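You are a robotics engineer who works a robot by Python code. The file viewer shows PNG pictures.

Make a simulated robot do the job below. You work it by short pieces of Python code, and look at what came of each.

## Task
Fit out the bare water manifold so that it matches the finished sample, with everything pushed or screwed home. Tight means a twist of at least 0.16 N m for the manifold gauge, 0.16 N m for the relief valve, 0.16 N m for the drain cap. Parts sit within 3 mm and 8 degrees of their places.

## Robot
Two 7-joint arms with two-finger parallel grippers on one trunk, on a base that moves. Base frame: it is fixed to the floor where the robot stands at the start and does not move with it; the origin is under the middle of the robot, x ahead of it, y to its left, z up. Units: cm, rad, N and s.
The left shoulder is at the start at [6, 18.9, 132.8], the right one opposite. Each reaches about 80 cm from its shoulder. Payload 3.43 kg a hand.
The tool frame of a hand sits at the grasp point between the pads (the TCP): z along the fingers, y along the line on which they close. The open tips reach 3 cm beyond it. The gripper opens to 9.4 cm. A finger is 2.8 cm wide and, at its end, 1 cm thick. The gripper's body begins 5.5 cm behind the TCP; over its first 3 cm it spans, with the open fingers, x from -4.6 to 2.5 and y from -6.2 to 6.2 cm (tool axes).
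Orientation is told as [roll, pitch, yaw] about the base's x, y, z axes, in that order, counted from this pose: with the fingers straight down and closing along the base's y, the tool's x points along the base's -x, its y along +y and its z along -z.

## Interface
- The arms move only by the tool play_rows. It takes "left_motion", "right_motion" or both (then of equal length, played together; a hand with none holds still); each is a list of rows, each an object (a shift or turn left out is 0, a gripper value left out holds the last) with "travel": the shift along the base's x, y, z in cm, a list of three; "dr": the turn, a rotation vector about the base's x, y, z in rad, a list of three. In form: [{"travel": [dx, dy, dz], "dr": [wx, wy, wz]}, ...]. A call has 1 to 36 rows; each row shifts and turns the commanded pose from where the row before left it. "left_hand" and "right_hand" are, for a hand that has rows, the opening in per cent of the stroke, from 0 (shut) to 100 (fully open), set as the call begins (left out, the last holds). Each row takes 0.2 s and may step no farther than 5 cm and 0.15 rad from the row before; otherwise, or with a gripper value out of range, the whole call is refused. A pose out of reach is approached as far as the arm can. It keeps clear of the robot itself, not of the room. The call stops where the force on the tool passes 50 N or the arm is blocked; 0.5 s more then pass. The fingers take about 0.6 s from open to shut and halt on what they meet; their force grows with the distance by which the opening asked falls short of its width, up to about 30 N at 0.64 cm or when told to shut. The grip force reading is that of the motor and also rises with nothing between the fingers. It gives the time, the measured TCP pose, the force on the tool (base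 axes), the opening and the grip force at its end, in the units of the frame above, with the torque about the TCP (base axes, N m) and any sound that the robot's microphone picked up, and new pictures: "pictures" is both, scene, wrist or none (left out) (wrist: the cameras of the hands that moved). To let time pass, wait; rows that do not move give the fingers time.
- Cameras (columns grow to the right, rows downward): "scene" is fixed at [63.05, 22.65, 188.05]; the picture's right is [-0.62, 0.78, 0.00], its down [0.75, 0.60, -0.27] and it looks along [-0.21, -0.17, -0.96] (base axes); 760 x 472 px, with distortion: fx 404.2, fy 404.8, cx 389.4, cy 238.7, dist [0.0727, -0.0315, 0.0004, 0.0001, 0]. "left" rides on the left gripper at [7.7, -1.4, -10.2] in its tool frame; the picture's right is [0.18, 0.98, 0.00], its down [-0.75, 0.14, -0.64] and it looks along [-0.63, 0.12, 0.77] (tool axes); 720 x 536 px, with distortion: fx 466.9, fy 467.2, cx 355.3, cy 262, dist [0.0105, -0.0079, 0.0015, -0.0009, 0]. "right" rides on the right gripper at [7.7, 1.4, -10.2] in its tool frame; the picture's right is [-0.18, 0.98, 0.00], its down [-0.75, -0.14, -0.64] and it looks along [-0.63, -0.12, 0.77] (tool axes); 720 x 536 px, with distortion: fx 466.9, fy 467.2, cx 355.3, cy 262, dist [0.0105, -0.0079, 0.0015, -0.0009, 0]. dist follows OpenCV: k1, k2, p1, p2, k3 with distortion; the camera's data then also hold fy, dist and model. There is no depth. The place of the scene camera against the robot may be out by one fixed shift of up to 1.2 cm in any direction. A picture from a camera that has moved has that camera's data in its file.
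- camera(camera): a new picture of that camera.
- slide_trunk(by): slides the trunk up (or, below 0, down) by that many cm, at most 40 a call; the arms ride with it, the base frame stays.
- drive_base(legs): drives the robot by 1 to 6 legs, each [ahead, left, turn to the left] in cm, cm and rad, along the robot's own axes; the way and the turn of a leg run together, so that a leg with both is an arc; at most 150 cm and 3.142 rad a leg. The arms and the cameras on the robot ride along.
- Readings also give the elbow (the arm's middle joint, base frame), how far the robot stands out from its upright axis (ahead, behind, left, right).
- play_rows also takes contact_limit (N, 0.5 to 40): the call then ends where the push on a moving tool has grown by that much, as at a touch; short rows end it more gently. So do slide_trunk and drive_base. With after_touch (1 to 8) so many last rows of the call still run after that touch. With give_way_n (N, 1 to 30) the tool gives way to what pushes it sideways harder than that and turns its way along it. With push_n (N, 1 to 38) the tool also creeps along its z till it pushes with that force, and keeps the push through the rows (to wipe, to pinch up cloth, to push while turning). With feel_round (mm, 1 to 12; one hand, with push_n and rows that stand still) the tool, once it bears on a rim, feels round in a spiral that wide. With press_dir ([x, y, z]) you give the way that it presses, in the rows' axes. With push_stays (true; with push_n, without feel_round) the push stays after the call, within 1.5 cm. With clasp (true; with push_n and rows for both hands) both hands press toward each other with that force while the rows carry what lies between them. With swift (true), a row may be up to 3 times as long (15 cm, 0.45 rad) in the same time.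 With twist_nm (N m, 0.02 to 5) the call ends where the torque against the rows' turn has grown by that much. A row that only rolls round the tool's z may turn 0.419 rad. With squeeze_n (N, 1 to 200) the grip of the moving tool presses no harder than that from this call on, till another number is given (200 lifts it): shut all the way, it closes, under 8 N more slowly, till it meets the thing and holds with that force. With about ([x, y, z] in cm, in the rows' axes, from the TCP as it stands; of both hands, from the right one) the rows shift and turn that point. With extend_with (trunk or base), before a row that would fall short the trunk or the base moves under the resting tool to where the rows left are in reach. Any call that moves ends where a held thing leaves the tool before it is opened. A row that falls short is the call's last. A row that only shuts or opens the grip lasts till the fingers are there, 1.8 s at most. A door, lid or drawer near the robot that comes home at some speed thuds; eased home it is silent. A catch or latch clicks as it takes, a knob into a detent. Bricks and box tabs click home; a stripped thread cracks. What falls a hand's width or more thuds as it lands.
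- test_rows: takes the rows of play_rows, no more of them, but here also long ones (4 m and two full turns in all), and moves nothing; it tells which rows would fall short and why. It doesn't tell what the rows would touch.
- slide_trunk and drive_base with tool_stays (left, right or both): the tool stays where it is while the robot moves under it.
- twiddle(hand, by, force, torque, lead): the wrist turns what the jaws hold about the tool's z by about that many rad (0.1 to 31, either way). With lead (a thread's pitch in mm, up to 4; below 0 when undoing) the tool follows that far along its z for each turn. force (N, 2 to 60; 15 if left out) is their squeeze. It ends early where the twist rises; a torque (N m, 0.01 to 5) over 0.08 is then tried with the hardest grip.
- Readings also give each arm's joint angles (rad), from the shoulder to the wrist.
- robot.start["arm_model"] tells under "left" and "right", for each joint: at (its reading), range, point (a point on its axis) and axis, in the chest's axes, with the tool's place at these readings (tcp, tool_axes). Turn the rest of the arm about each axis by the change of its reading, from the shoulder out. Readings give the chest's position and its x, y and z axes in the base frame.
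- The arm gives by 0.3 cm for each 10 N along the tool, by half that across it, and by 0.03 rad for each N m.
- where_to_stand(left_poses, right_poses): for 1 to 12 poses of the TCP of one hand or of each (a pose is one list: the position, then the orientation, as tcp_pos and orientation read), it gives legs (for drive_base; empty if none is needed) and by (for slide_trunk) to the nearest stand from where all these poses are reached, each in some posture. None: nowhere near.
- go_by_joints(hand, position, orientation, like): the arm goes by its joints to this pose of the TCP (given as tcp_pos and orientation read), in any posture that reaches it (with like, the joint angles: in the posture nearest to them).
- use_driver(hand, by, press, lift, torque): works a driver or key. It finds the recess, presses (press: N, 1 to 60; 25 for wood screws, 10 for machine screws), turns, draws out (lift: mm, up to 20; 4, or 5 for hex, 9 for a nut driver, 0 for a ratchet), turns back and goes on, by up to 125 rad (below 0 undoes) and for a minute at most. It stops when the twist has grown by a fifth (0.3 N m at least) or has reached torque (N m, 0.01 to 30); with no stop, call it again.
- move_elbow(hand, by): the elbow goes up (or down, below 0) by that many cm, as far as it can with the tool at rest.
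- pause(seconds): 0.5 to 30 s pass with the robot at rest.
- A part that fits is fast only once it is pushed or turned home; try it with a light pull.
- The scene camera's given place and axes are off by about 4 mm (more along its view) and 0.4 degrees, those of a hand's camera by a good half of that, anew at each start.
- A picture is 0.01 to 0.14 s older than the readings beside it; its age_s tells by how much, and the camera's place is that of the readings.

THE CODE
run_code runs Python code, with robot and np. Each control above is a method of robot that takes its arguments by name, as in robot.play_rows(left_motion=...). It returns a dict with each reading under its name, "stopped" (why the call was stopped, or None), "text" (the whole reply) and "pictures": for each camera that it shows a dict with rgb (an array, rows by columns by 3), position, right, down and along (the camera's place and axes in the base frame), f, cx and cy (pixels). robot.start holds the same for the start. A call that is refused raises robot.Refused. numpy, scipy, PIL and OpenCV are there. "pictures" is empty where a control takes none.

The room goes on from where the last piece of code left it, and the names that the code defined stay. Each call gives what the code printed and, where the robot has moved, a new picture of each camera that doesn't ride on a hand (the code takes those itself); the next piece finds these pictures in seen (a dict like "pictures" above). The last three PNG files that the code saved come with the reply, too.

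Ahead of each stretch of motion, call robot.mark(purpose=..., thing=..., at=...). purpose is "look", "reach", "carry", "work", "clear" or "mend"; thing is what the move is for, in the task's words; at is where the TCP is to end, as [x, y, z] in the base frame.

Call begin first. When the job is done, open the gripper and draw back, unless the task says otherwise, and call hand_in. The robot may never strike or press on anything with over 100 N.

Request:
begin()

```text
The code runs in /workdir/runs/start0.
time_s: 0.0
left_tcp_pos: [39.88, 10.93, 113.66]
left_orientation: [-0.001, 0.001, 0.0]
left_force: [-0.6, 0.1, 0.2]
left_moment: [0.01, 0.0, -0.01]
left_width: 9.39
left_finger_force: 0.1
left_joint angles: [-0.234, 0.356, 0.421, 1.883, 0.0, 0.482, 0.234]
left_elbow: [24.46, 14.46, 156.65]
right_tcp_pos: [34.44, -23.0, 117.19]
right_orientation: [0.002, 0.001, -0.001]
right_force: [0.5, 0.1, -0.3]
right_moment: [-0.02, 0.02, -0.02]
right_width: 9.4
right_finger_force: 0.1
right_joint angles: [0.143, 0.126, 0.422, 2.124, 0.002, 0.468, -0.147]
right_elbow: [19.11, -20.83, 160.45]
trunk travel left (down, up): [-90.0, 9.0]
robot x, y, heading: [0.04, 0.21, 0.003]
stands out: [44.9, 23.0, 26.7, 29.2]
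chest position: [0.08, -0.06, 132.81]
chest axes: [[1.0, 0.0, -0.0013], [0.0, 1.0, 0.0004], [0.0013, -0.0004, 1.0]]
at 0 s; pictures: scene
```

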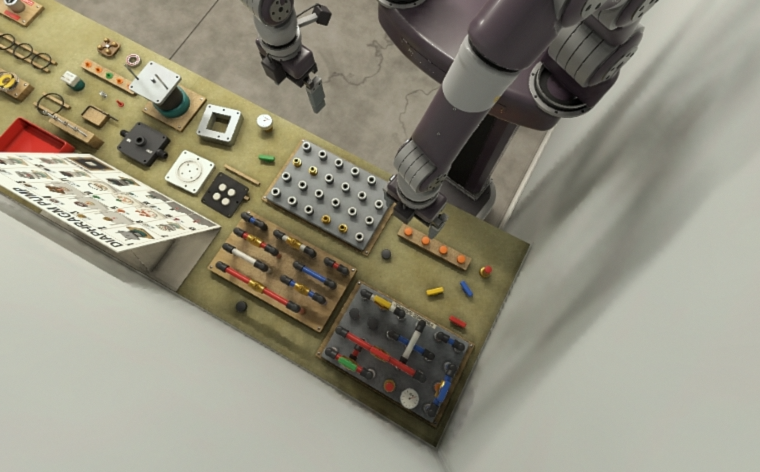

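```python
import numpy as np, cv2
from PIL import Image
print(robot.start.keys())
print(robot.start['arm_model'])
def save(name, rgb, scale=1, box=None):
    im=Image.fromarray(np.asarray(rgb).astype(np.uint8))
    if box: im=im.crop(box)
    if scale!=1: im=im.resize((int(im.width*scale),int(im.height*scale)),Image.LANCZOS)
    im.save(name)
r=robot.camera(camera='scene'); S0=r['pictures']['scene']
print({k:v for k,v in S0.items() if k!='rgb'})
L0=robot.camera(camera='left')['pictures']['left']
R0=robot.camera(camera='right')['pictures']['right']
print({k:v for k,v in L0.items() if k!='rgb'})
save('s.png',S0['rgb'],4,(190,110,540,460))
save('l.png',L0['rgb'],1.5)
save('r.png',R0['rgb'],1.5)
```

```text
dict_keys(['stopped', 'text', 'time_s', 'left_tcp_pos', 'left_orientation', 'left_force', 'left_moment', 'left_width', 'left_finger_force', 'left_joint angles', 'left_elbow', 'right_tcp_pos', 'right_orientation', 'right_force', 'right_moment', 'right_width', 'right_finger_force', 'right_joint angles', 'right_elbow', 'trunk travel left (down, up)', 'robot x, y, heading', 'stands out', 'chest position', 'chest axes', 'pictures', 'arm_model'])
{'left': {'at': [-0.23353, 0.35605, 0.42097, 1.88286, -0.00017, 0.48154, 0.23387], 'range': [[-2.25147, 2.25147], [-0.31416, 2.70526], [-0.45379, 1.65806], [0.03491, 2.56563], [-2.86234, 2.86234], [-2.00713, 0.95993], [-3.00197, 3.00197]], 'point': [[5.84, 18.93, -9.96], [5.83, 18.93, 0.04], [11.19, 17.65, 14.93], [24.41, 14.51, 23.84], [31.31, 12.87, 17.78], [39.62, 10.89, 1.49], [39.63, 10.89, -5.51]], 'axis': [[-0.0013, 0.0004, 1.0], [0.2315, 0.9728, 0.0], [0.2315, 0.9728, 0.0], [0.2315, 0.9728, 0.0], [-0.4519, 0.1076, 0.8856], [0.2317, 0.9728, 0.0001], [-0.0016, 0.0003, 1.0]], 'slides': [False, False, False, False, False, False, False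], 'tcp': [39.65, 10.88, -19.01], 'tool_axes': [[-1.0, 0.0, -0.0016], [0.0, 1.0, -0.0003], [0.0016, -0.0003, -1.0]]}, 'right': {'at': [0.14382, 0.12601, 0.42307, 2.12476, 0.00192, 0.46722, -0.14608], 'range': [[-2.25147, 2.25147], [-0.31416, 2.70526], [-0.45379, 1.65806], [0.03491, 2.56563], [-2.86234, 2.86234], [-2.00713, 0.95993], [-3.00197, 3.00197]], 'point': [[5.84, -18.84, -9.95], [5.83, -18.84, 0.05], [7.78, -19.12, 15.81], [18.89, -20.72, 27.56], [25.82, -21.73, 21.4], [34.05, -22.92, 5.0], [34.07, -22.92, -2.0]], 'axis': [[0.0013, -0.0004, -1.0], [0.1434, 0.9897, -0.0002], [0.1434, 0.9897, -0.0002], [0.1434, 0.9897, -0.0002], [0.4474, -0.065, -0.892], [0.145, 0.9894, 0.0007], [0.002, 0.0004, -1.0]], 'slides': [False, False, False, False, False, False, False], 'tcp': [34.09, -22.92, -15.5], 'tool_axes': [[-1.0, -0.0006, -0.002], [-0.0006, 1.0, 0.0004], [0.002, 0.0004, -1.0]]}}
{'position': array([ 63.05,  22.65, 188.05]), 'right': array([-0.6218,  0.7832,  0.    ]), 'down': array([ 0.7544,  0.5989, -0.2688]), 'along': array([-0.2105, -0.1671, -0.9632]), 'f': 404.2, 'cx': 389.4, 'cy': 238.7, 'fy': 404.8, 'dist': array([ 0.0727, -0.0315,  0.0004,  0.0001,  0.    ]), 'model': 'radial', 'age_s': 0.118}
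{'position': array([ 32.39,   9.29, 123.74]), 'right': array([-1.857e-01,  9.826e-01, -5.000e-04]), 'down': array([0.754 , 0.1428, 0.6412]), 'along': array([ 0.6301,  0.1187, -0.7674]), 'f': 466.9, 'cx': 355.3, 'cy': 262.0, 'fy': 467.2, 'dist': array([ 0.0105, -0.0079,  0.0015, -0.0009,  0.    ]), 'model': 'radial', 'age_s': 0.046}
at 0 s; pictures: s.png, l.png, r.png
```

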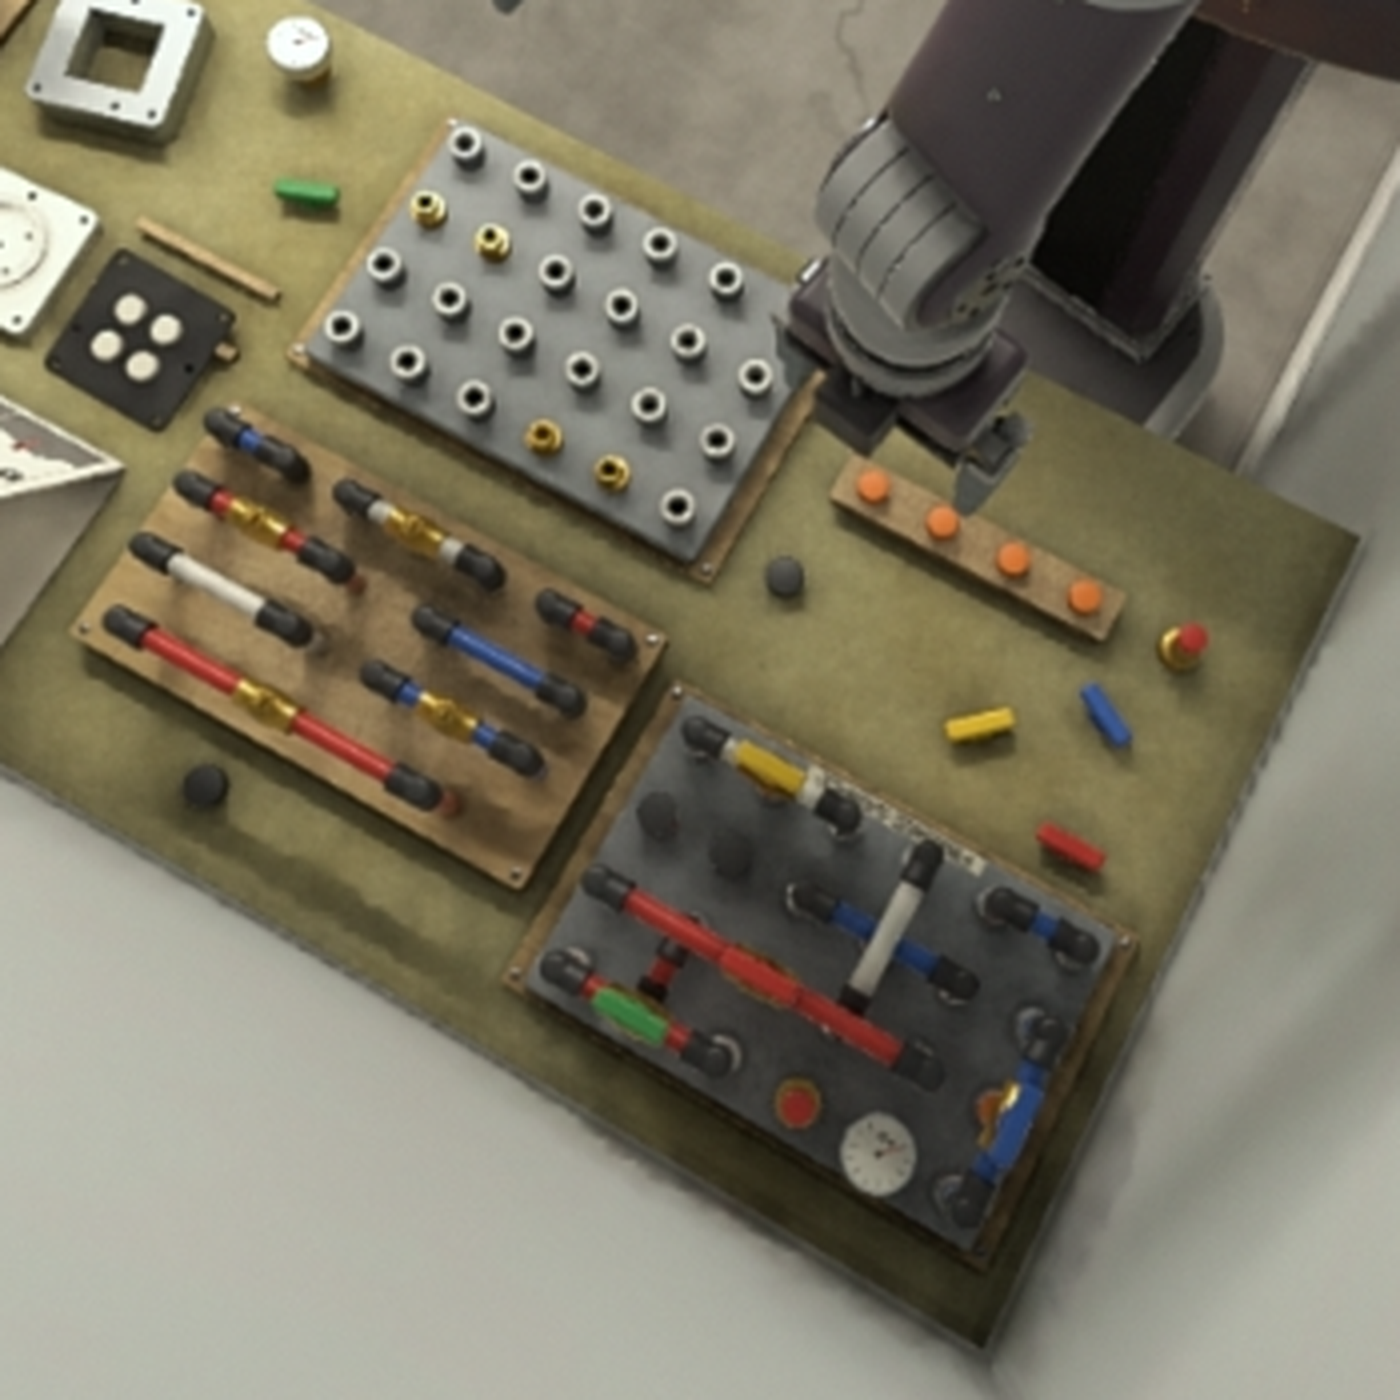

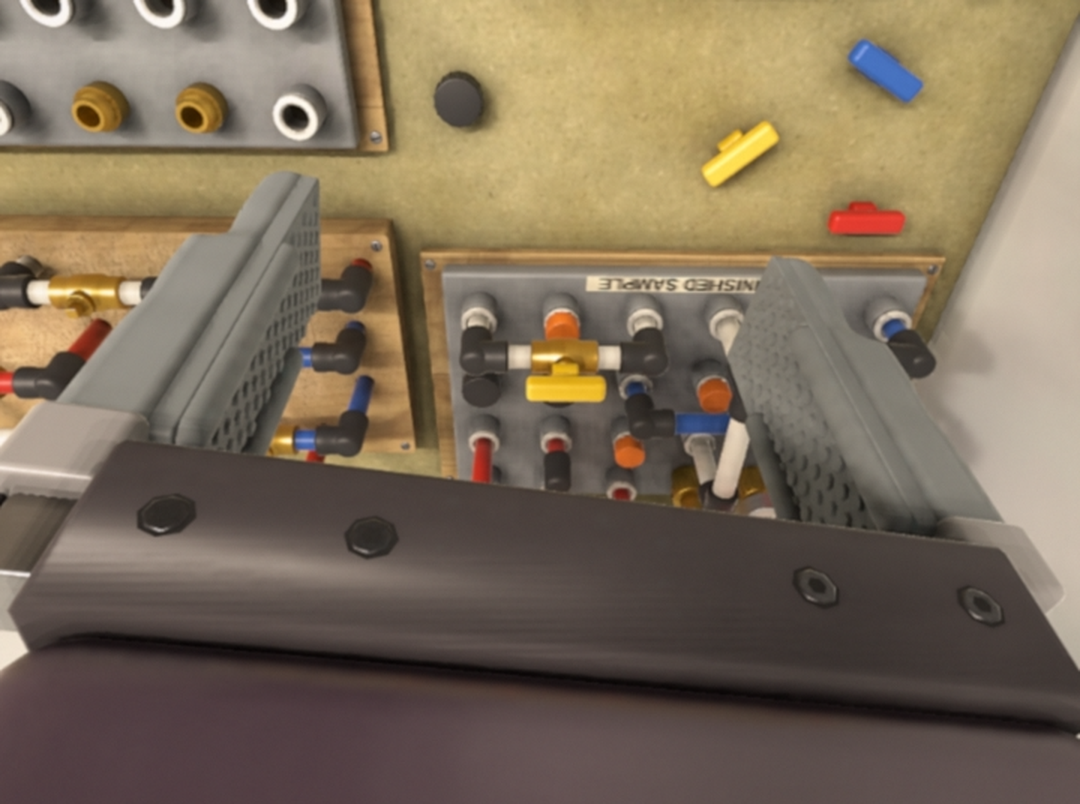

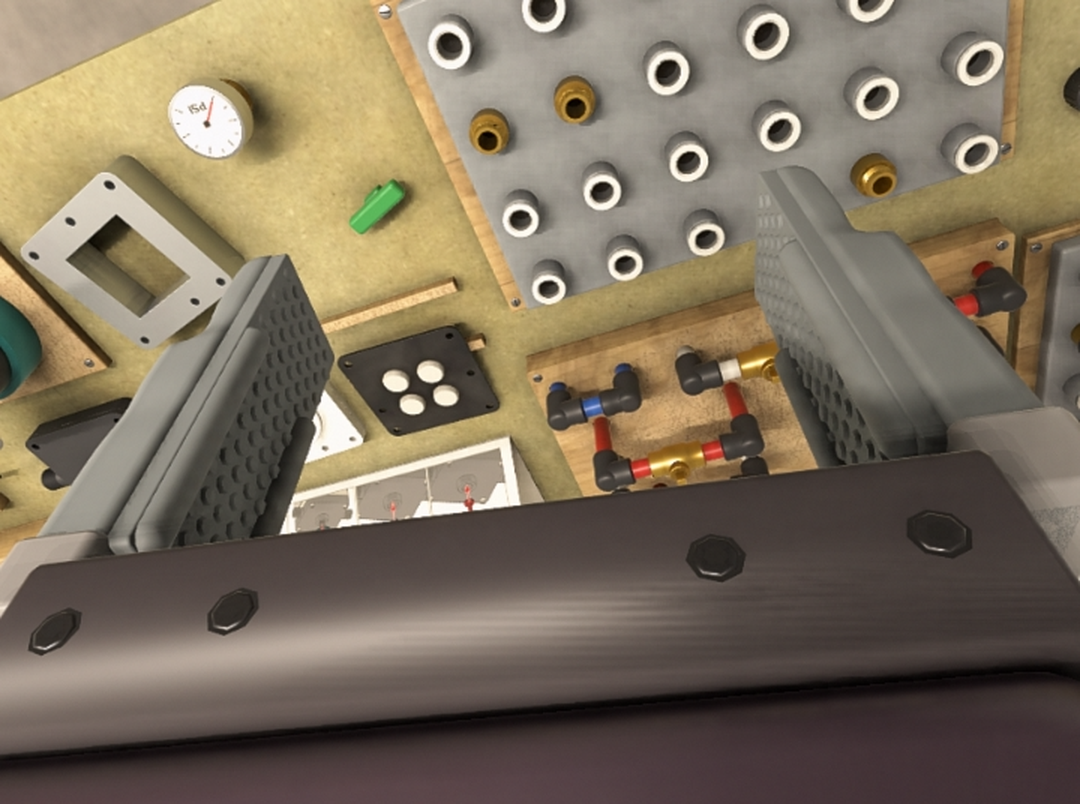

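```python
def Kd(c):
    return np.array([[c['f'],0,c['cx']],[0,c['fy'],c['cy']],[0,0,1.]]), np.array(c['dist'],float)
def Rm(c):
    R=np.array([c['right'],c['down'],c['along']],float)
    u,s,vt=np.linalg.svd(R); return u@vt
def ray(c,uv):
    K,d=Kd(c)
    p=cv2.undistortPoints(np.array(uv,float).reshape(-1,1,2),K,d).reshape(-1,2)
    v=np.c_[p,np.ones(len(p))]@Rm(c)
    v/=np.linalg.norm(v,axis=1,keepdims=True)
    return v[0] if np.ndim(uv)==1 else v
def proj(c,P):
    K,d=Kd(c); P=np.array(P,float)
    Q=(P.reshape(-1,3)-c['position'])@Rm(c).T
    uv,_=cv2.projectPoints(Q,np.zeros(3),np.zeros(3),K,d)
    uv=uv.reshape(-1,2)
    return uv[0] if P.ndim==1 else uv
def onz(c,uv,z):
    v=ray(c,uv); o=np.array(c['position'])
    if v.ndim==1: return o+v*(z-o[2])/v[2]
    return o+v*((z-o[2])/v[:,2])[:,None]
def tri(obs):
    A=np.zeros((3,3));b=np.zeros(3)
    for c,uv in obs:
        v=ray(c,uv);M=np.eye(3)-np.outer(v,v);A+=M;b+=M@c['position']
    P=np.linalg.solve(A,b)
    return P,[np.round(proj(c,P)-uv,1) for c,uv in obs]
np.set_printoptions(precision=2,suppress=True,linewidth=160)
s=lambda x,y:(190+(x+.5)/4-.5,110+(y+.5)/4-.5)
h=lambda x,y:((x+.5)/1.5-.5,(y+.5)/1.5-.5)
print('port far-left',tri([(S0,s(677,507)),(L0,h(296,117)),(R0,h(976,154))]))
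print('port far-left LR',tri([(L0,h(296,117)),(R0,h(976,154))]))
print('brass',tri([(S0,s(609,470)),(L0,h(196,116)),]))
print('brass',tri([(S0,s(541,436)),(L0,h(92,114)),(R0,h(880,181))]))
print('port far-right',tri([(S0,s(341,327)),(R0,h(548,289))]))
print('port near-right',tri([(S0,s(464,144)),(R0,h(450,45))]))
print('screw',tri([(S0,s(706,569)),(L0,h(375,137)),(R0,h(1005,148))]))
print('screw2',tri([(S0,s(653,640)),(L0,h(376,246)),(R0,h(1002,245))]))
print('screw3',tri([(S0,s(677,691)),(L0,h(430,264)),(R0,h(1036,247))]))
print('screw4',tri([(S0,s(1124,941)),(L0,h(932,268))]))
print('gauge',tri([(S0,s(297,43)),(R0,h(207,123))]))
print('cap',tri([(S0,s(785,577)),(L0,h(458,103))]))
print('yellow',tri([(S0,s(980,724)),(L0,h(741,155))]))
print('blue',tri([(S0,s(1105,715)),(L0,h(886,72))]))
print('red',tri([(S0,s(1071,848)),(L0,h(867,223))]))
print('green',tri([(S0,s(307,192)),(R0,h(376,208))]))
print('yellow sample',tri([(S0,s(770,767)),(L0,h(566,390))]))
save('s1.png',S0['rgb'],8,(310,270,485,445))
save('s2.png',S0['rgb'],8,(200,200,365,340))
save('l.png',L0['rgb'],4,(270,160,640,360))
```

```text
port far-left (array([45.73, -0.32, 89.29]), [array([2. , 1.2]), array([-7.2, -1.7]), array([-1.6,  2.2])])
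port far-left LR (array([45.89,  0.06, 88.78]), [array([ 0.2, -0.9]), array([-0.1,  0.8])])
brass (array([46.71, -5.34, 88.96]), [array([1.6, 2. ]), array([-9.8, -2.3])])
brass (array([46.35, -7.99, 92.29]), [array([ 9.9, -0.9]), array([-2.7,  2.7]), array([-21.8,  22.9])])
port far-right (array([ 49.86, -25.21,  89.58]), [array([1.8, 0.5]), array([-3.5,  3.4])])
port near-right (array([ 35.08, -27.54,  89.93]), [array([1.8, 0.3]), array([-4. ,  5.3])])
screw (array([47.2 ,  3.02, 86.24]), [array([2., 1.]), array([-5.8, -1.4]), array([-1.3,  2.3])])
screw2 (array([53.04,  3.56, 87.5 ]), [array([1.9, 1. ]), array([-5.3, -0.6]), array([-1.2,  1.6])])
screw3 (array([54.44,  6.61, 86.18]), [array([2.1, 0.9]), array([-5.2, -0.2]), array([-1.1,  1.4])])
screw4 (array([49.23, 37.13, 85.86]), [array([ 0.8, -0.1]), array([-2.4,  0.9])])
gauge (array([ 36.48, -41.56,  89.23]), [array([1.7, 1.1]), array([-5.3,  3.5])])
cap (array([44.58,  7.27, 86.77]), [array([1.4, 0.7]), array([-5.1,  0.3])])
yellow (array([44.35, 22.53, 87.12]), [array([1., 0.]), array([-3. ,  1.1])])
blue (array([39.07, 28.18, 86.99]), [array([ 0.5, -0.1]), array([-1.6,  0.9])])
red (array([46.9 , 31.35, 86.61]), [array([ 0.7, -0.1]), array([-2.2,  0.8])])
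green (array([ 43.74, -34.88,  87.01]), [array([1.7, 0.7]), array([-3.7,  3.2])])
yellow sample (array([55.28, 14.9 , 95.41]), [array([1.9, 0.7]), array([-5.6,  0.8])])
at 0 s; pictures: s1.png, s2.png, l.png
```

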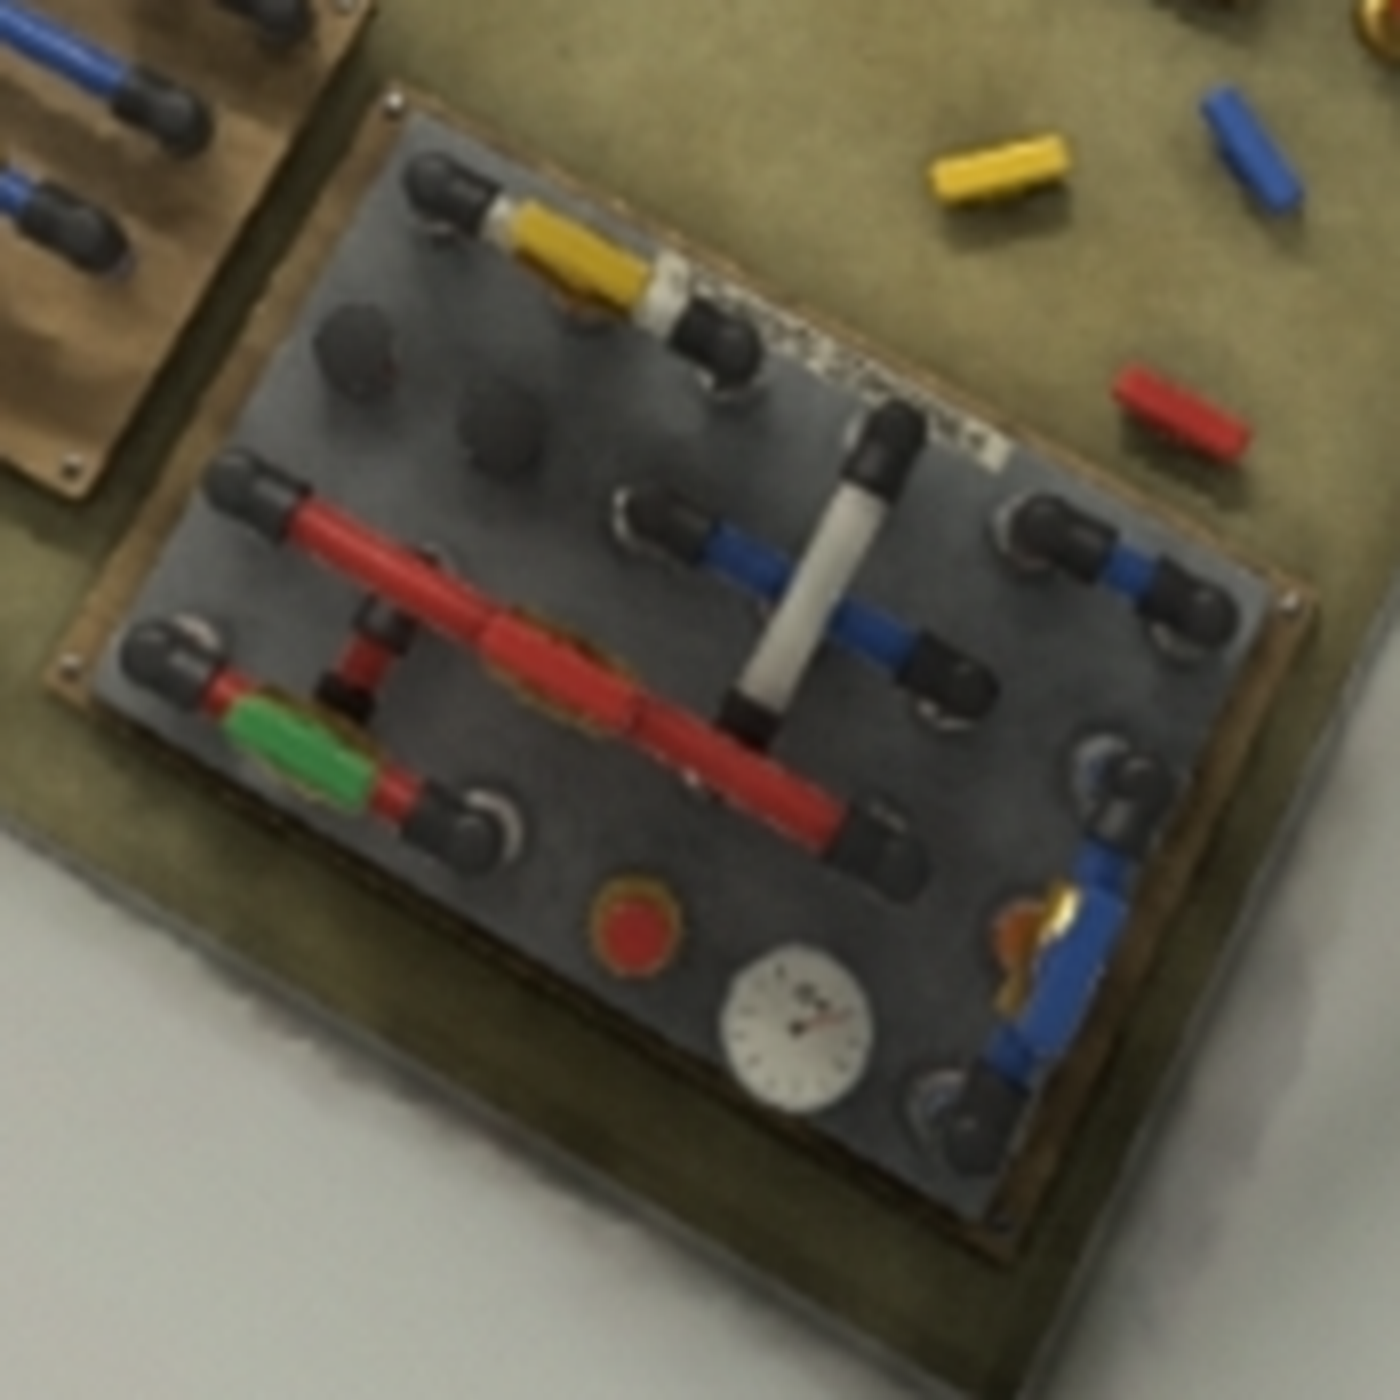

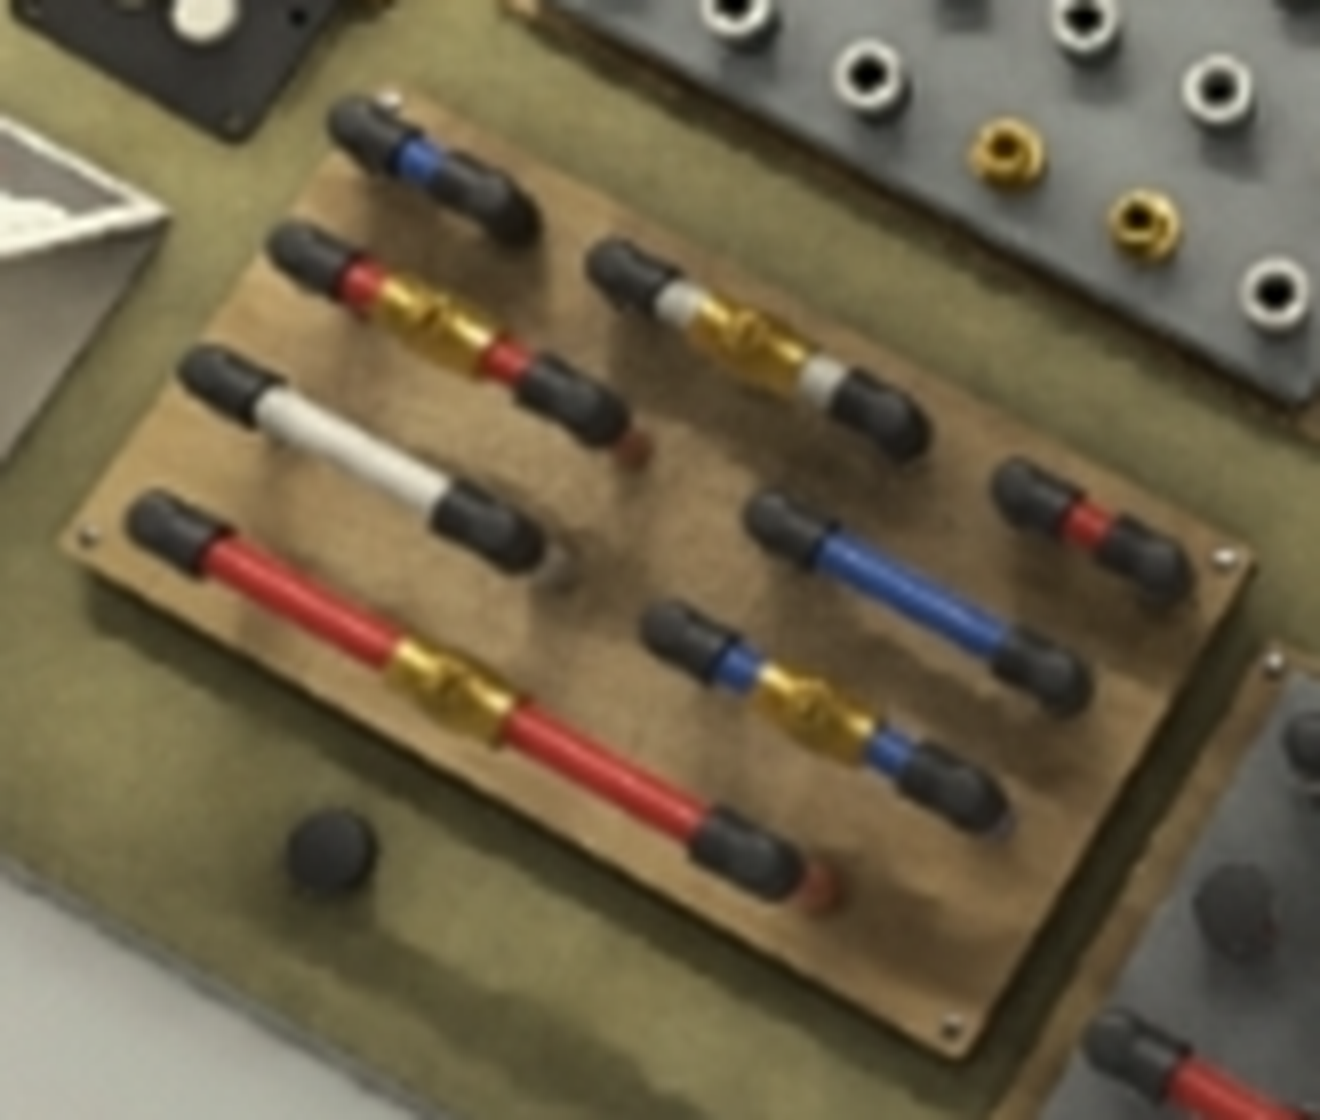

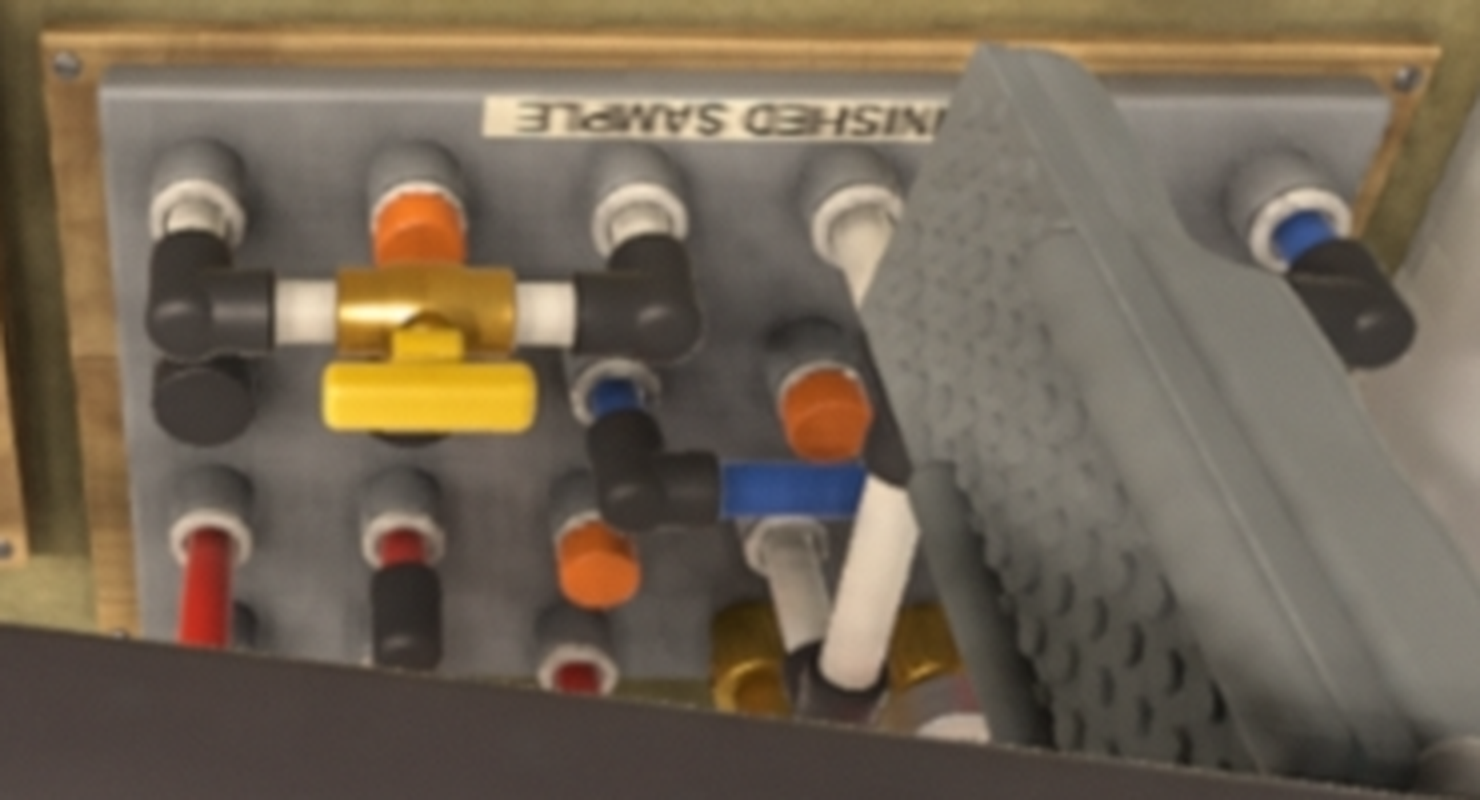

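```python
save('a.png',R0['rgb'],3.2,(240,0,720,240))
save('b.png',R0['rgb'],4,(340,150,720,340))
save('c.png',L0['rgb'],4,(0,0,360,320))
for n,p in dict(cap2=s(205,786),relief=s(1184,648),plug0=s(872,486),plug3=s(1085,597),tc=s(1362,537),tf=s(988,1350),te=s(420,80),bl1=s(118,622),bl2=s(422,790)).items():
    print(n,onz(S0,p,87),onz(S0,p,85))
```

```text
cap2 [ 77.07 -12.77  87.  ] [ 77.35 -13.48  85.  ]
relief [32.6  29.52 87.  ] [32.   29.66 85.  ]
plug0 [36.4   7.57 87.  ] [35.88  7.27 85.  ]
plug3 [33.8  22.73 87.  ] [33.22 22.73 85.  ]
tc [19.6  34.24 87.  ] [18.74 34.47 85.  ]
tf [72.22 43.4  87.  ] [72.4  43.81 85.  ]
te [ 32.72 -35.09  87.  ] [ 32.12 -36.23  85.  ]
bl1 [ 73.04 -24.2   87.  ] [ 73.24 -25.13  85.  ]
bl2 [69.11 -2.21 87.  ] [69.23 -2.71 85.  ]
at 0 s; pictures: a.png, b.png, c.png
```

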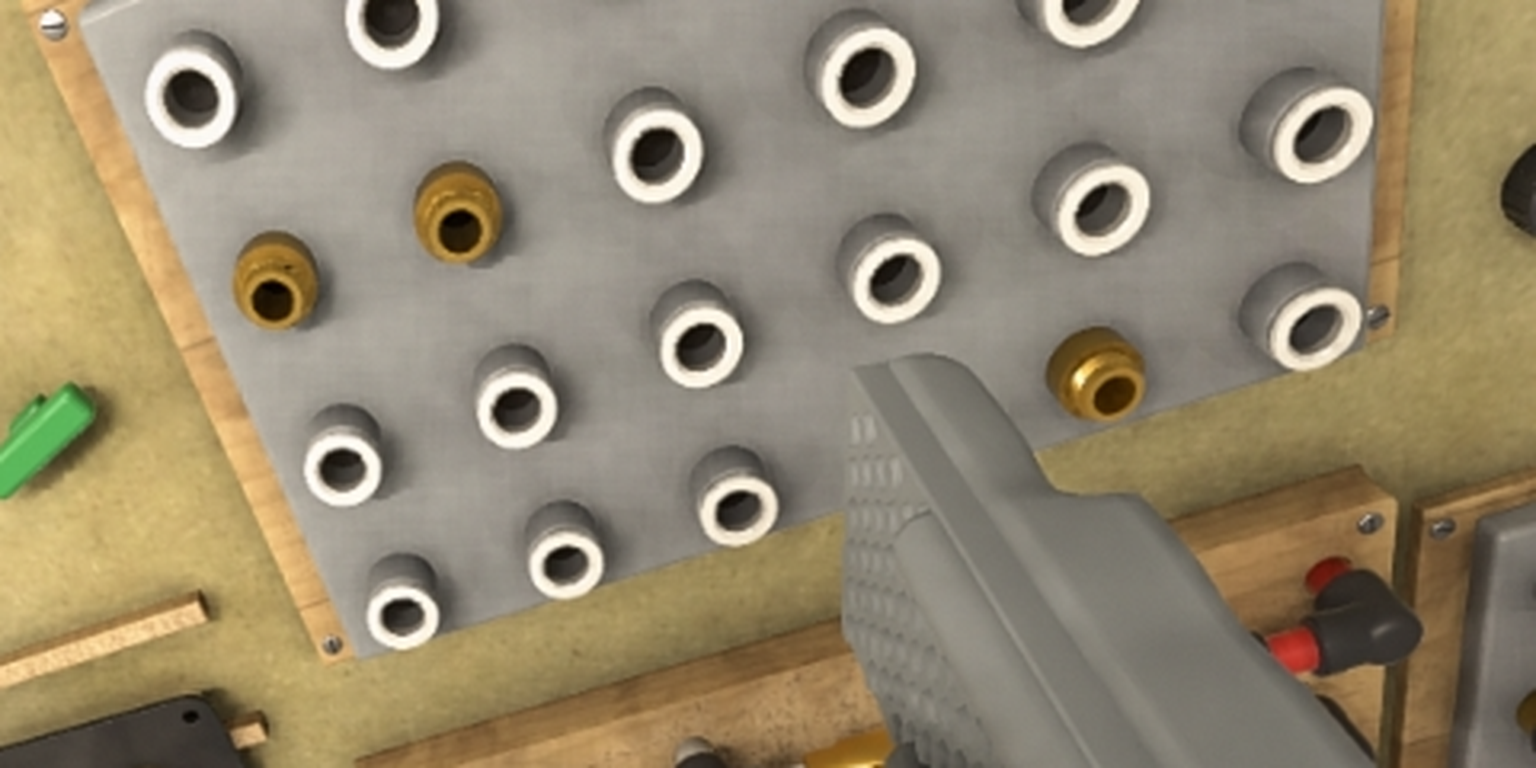

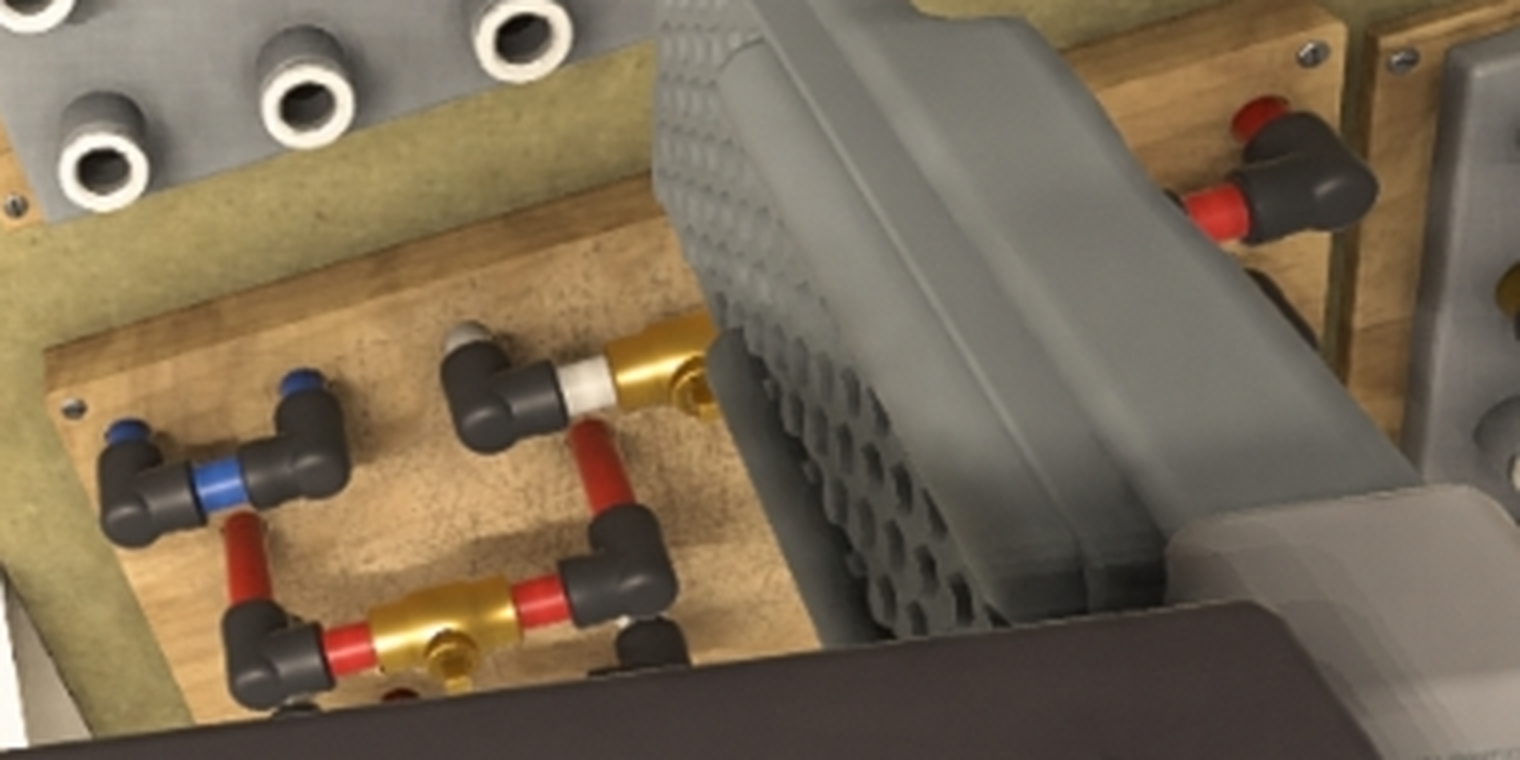

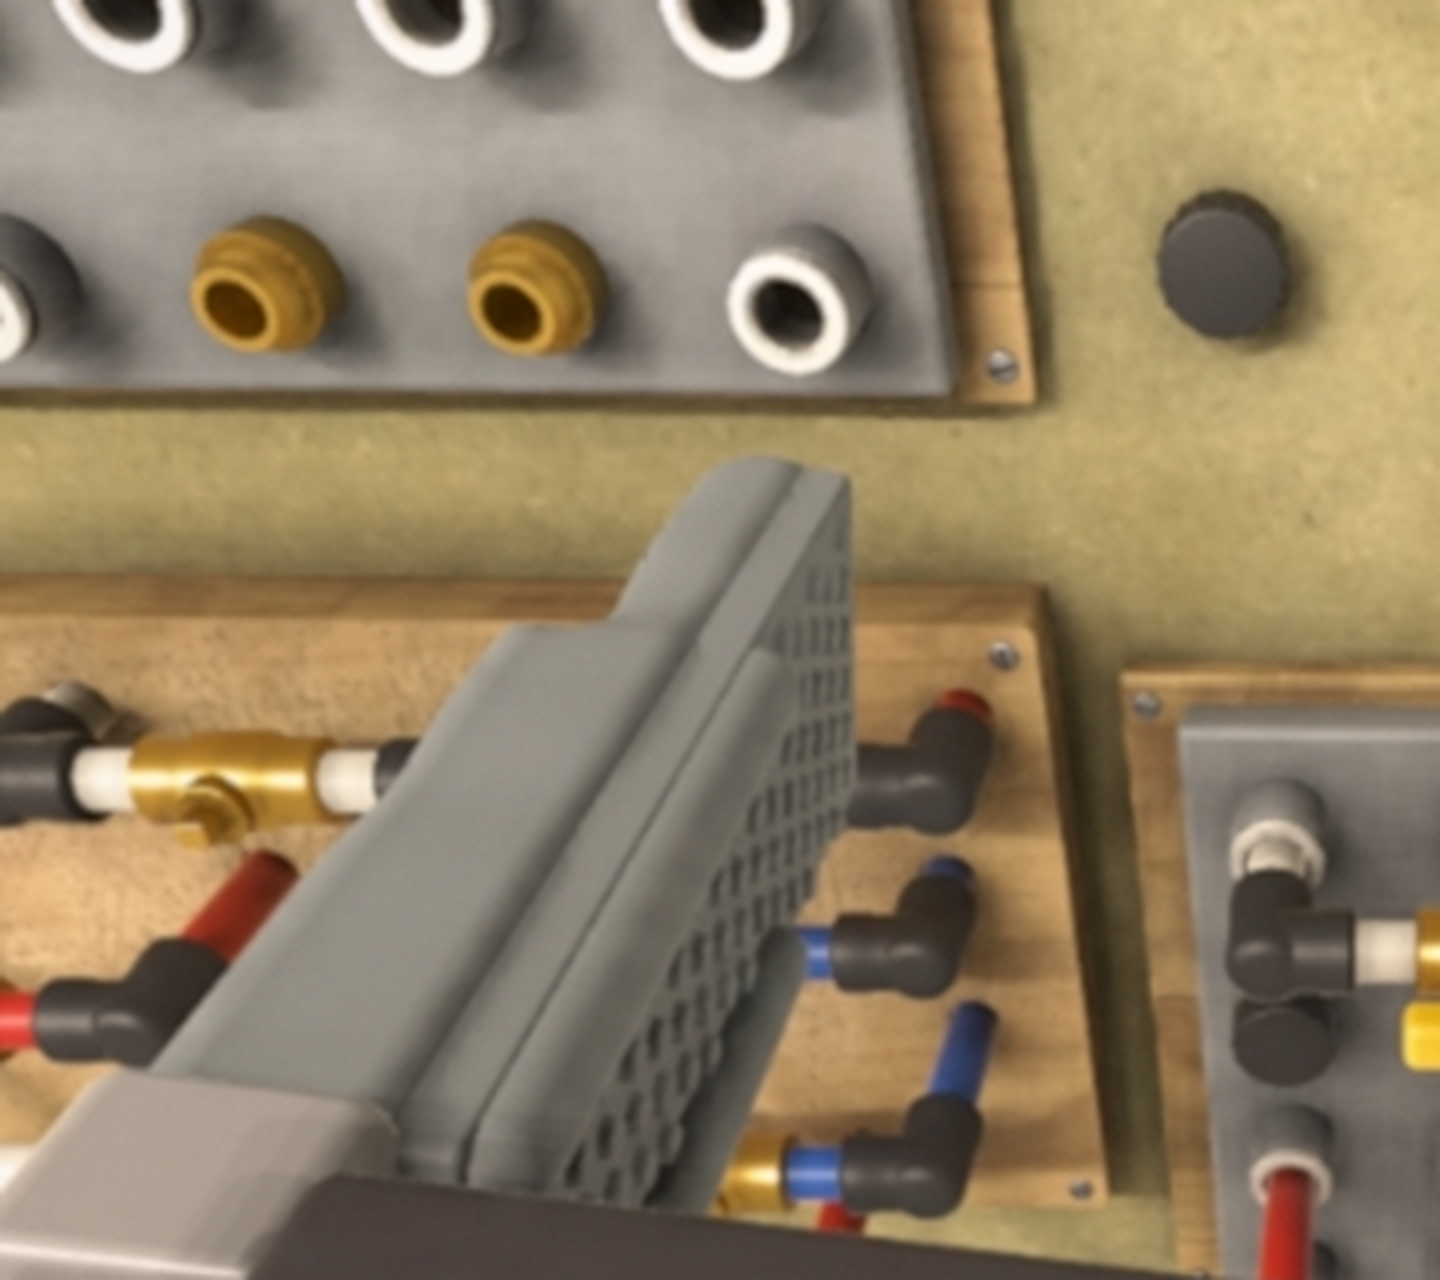

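```python
from scipy.optimize import least_squares
from scipy.ndimage import map_coordinates, gaussian_filter
from scipy.spatial.transform import Rotation as Rot
BRASS=[(1,0),(1,1),(3,3),(3,4)]
def rect(c,ctr,z,half=2.0,res=0.02,ang=0):
    """top view of plane z: image up = +x(ang), image left = +y"""
    n=int(round(2*half/res)); t=(np.arange(n)-(n-1)/2)*res
    a,b=np.meshgrid(-t,-t,indexing='ij')
    X=ctr[0]+a*np.cos(ang)-b*np.sin(ang); Y=ctr[1]+a*np.sin(ang)+b*np.cos(ang)
    uv=proj(c,np.c_[X.ravel(),Y.ravel(),np.full(X.size,z)]).astype(np.float32)
    return cv2.remap(np.asarray(c['rgb']).astype(np.uint8),uv[:,0].reshape(n,n),uv[:,1].reshape(n,n),cv2.INTER_CUBIC)
def ringfit(c,P,ro=0.95,ri=0.56,search=0.7,res=0.03):
    half=ro+search+0.35
    im=rect(c,P,P[2],half,res).astype(np.float32).min(axis=2)
    n=im.shape[0]; m=int((ro+0.3)/res); t=np.arange(-m,m+1)*res
    rr=np.hypot(*np.meshgrid(t,t))
    T=np.clip((ro-rr)/0.06+.5,0,1)*np.clip((rr-ri)/0.06+.5,0,1)
    M=cv2.matchTemplate(im,T.astype(np.float32),cv2.TM_CCOEFF_NORMED)
    i,j=np.unravel_index(M.argmax(),M.shape)
    if not(0<i<M.shape[0]-1 and 0<j<M.shape[1]-1): return None,0
    di=0.5*(M[i-1,j]-M[i+1,j])/(M[i-1,j]-2*M[i,j]+M[i+1,j]); dj=0.5*(M[i,j-1]-M[i,j+1])/(M[i,j-1]-2*M[i,j]+M[i,j+1])
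    Q=np.array([P[0]-(i+di+m-(n-1)/2)*res,P[1]-(j+dj+m-(n-1)/2)*res,P[2]])
    return Q,M.max()
def grid(g,r,c):
    x,y,z,a,p=g
    return np.array([x+p*(r*np.cos(a)-c*np.sin(a)),y+p*(r*np.sin(a)+c*np.cos(a)),z])
g0=[45.89-15*np.cos(.16)+25*np.sin(.16),0.06-15*np.sin(.16)-25*np.cos(.16),88.8,.16,5.0]
for nm,c in (('R',R0),('L',L0),('S',S0)):
    for r_ in range(4):
        for c_ in range(6):
            if (r_,c_) in BRASS: continue
            P=grid(g0,r_,c_); uv=proj(c,P)
            H,W=c['rgb'].shape[:2]
            if not(10<uv[0]<W-10 and 10<uv[1]<H-10): continue
            Q,sc=ringfit(c,P,search=1.5)
            if Q is not None and sc>0.6: print(nm,r_,c_,Q,Q-P,round(sc,2))
Image.fromarray(rect(R0,grid(g0,1.5,2.5),88.8,17,0.03,.16)).save('a.png')
Image.fromarray(rect(R0,grid(g0,1,2),88.8,2,0.005,.16)).save('b.png')
```

```text
at 0 s; pictures: a.png, b.png
```

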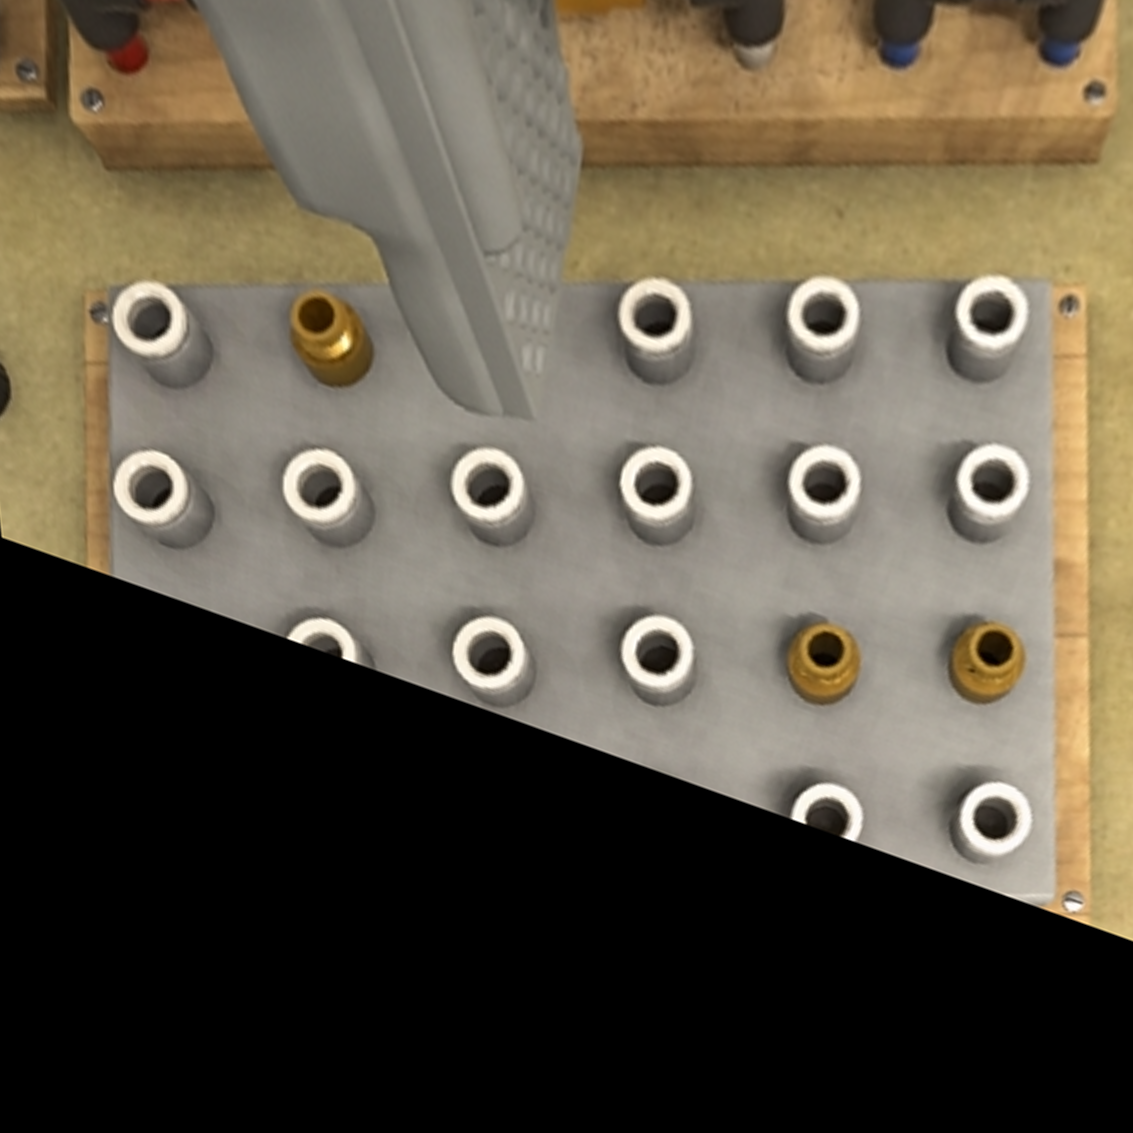

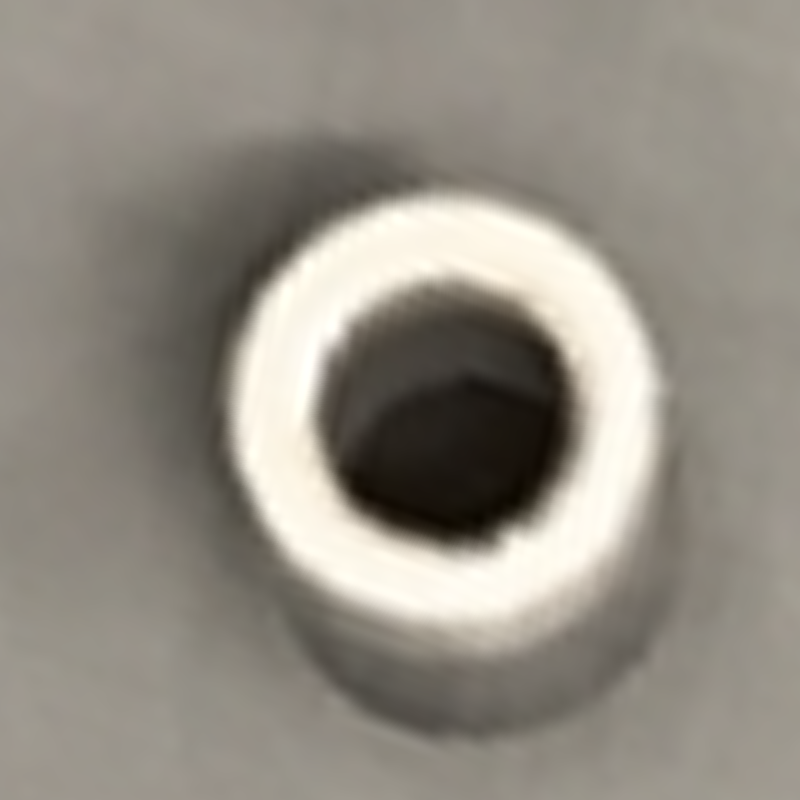

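```python
def ports(c,g,search=1.0,thr=0.72,skip=()):
    out=[]
    H,W=c['rgb'].shape[:2]
    for r_ in range(4):
        for c_ in range(6):
            if (r_,c_) in BRASS or (r_,c_) in skip: continue
            P=grid(g,r_,c_)
            if (P-c['position'])@c['along']<3: continue
            e=proj(c,P+np.array([[1.2,0,0],[-1.2,0,0],[0,1.2,0],[0,-1.2,0]]))
            if e[:,0].min()<1 or e[:,0].max()>W-2 or e[:,1].min()<1 or e[:,1].max()>H-2: continue
            Q,sc=ringfit(c,P,1.07,0.66,search)
            if Q is not None and sc>thr: out.append((r_,c_,proj(c,Q),Q-P,sc))
    return out
det={}
for nm,c in (('R',R0),('L',L0),('S',S0)):
    det[nm]=ports(c,g0,1.5,0.6)
    for d in det[nm]: print(nm,d[0],d[1],d[2],d[3],round(d[4],2))
```

```text
R 0 0 [299.    30.53] [ 0.   -0.39  0.  ] 0.79
R 1 2 [444.78  48.35] [-0.04 -0.25  0.  ] 0.86
R 1 3 [510.57  23.84] [-0.08 -0.2   0.  ] 0.87
R 2 0 [346.39 146.44] [ 0.1 -0.3  0. ] 0.8
R 2 1 [400.87 127.84] [ 0.06 -0.26  0.  ] 0.84
R 2 2 [458.48 108.17] [ 0.01 -0.21  0.  ] 0.86
R 2 3 [519.53  87.31] [-0.03 -0.15  0.  ] 0.86
R 2 4 [584.24  65.27] [-0.08 -0.1   0.  ] 0.88
R 2 5 [653.    41.93] [-0.12 -0.04  0.  ] 0.88
R 3 0 [365.19 192.48] [ 0.16 -0.26  0.  ] 0.84
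R 3 1 [416.32 176.33] [ 0.11 -0.22  0.  ] 0.88
R 3 2 [470.28 159.35] [ 0.06 -0.16  0.  ] 0.88
R 3 5 [650.73 102.61] [-0.07  0.    0.  ] 0.89
L 3 5 [196.24  78.17] [ 0.1  -0.07  0.  ] 0.81
S 0 2 [338.07 161.72] [-0.32 -1.53  0.  ] 0.63
S 0 3 [354.5  170.17] [-0.38 -1.45  0.  ] 0.67
S 0 4 [371.01 178.79] [-0.4  -1.38  0.  ] 0.68
S 1 2 [328.31 177.05] [-0.25 -1.47  0.  ] 0.6
S 1 3 [344.86 185.75] [-0.29 -1.39  0.  ] 0.65
S 1 4 [361.44 194.4 ] [-0.34 -1.35  0.  ] 0.62
S 1 5 [378.38 203.19] [-0.4  -1.27  0.  ] 0.69
S 2 1 [301.8  183.94] [-0.14 -1.49  0.  ] 0.67
S 2 2 [318.29 192.66] [-0.19 -1.43  0.  ] 0.65
S 2 3 [334.96 201.54] [-0.23 -1.35  0.  ] 0.64
S 2 4 [351.74 210.45] [-0.27 -1.29  0.  ] 0.69
S 2 5 [368.8  219.31] [-0.35 -1.23  0.  ] 0.65
S 3 0 [274.85 190.92] [-0.02 -1.51  0.  ] 0.71
S 3 1 [291.31 199.7 ] [-0.07 -1.47  0.  ] 0.69
S 3 2 [307.95 208.73] [-0.1  -1.39  0.  ] 0.66
S 3 5 [358.93 235.95] [-0.26 -1.18  0.  ] 0.67
at 0 s; pictures: none, as the robot has not moved
```

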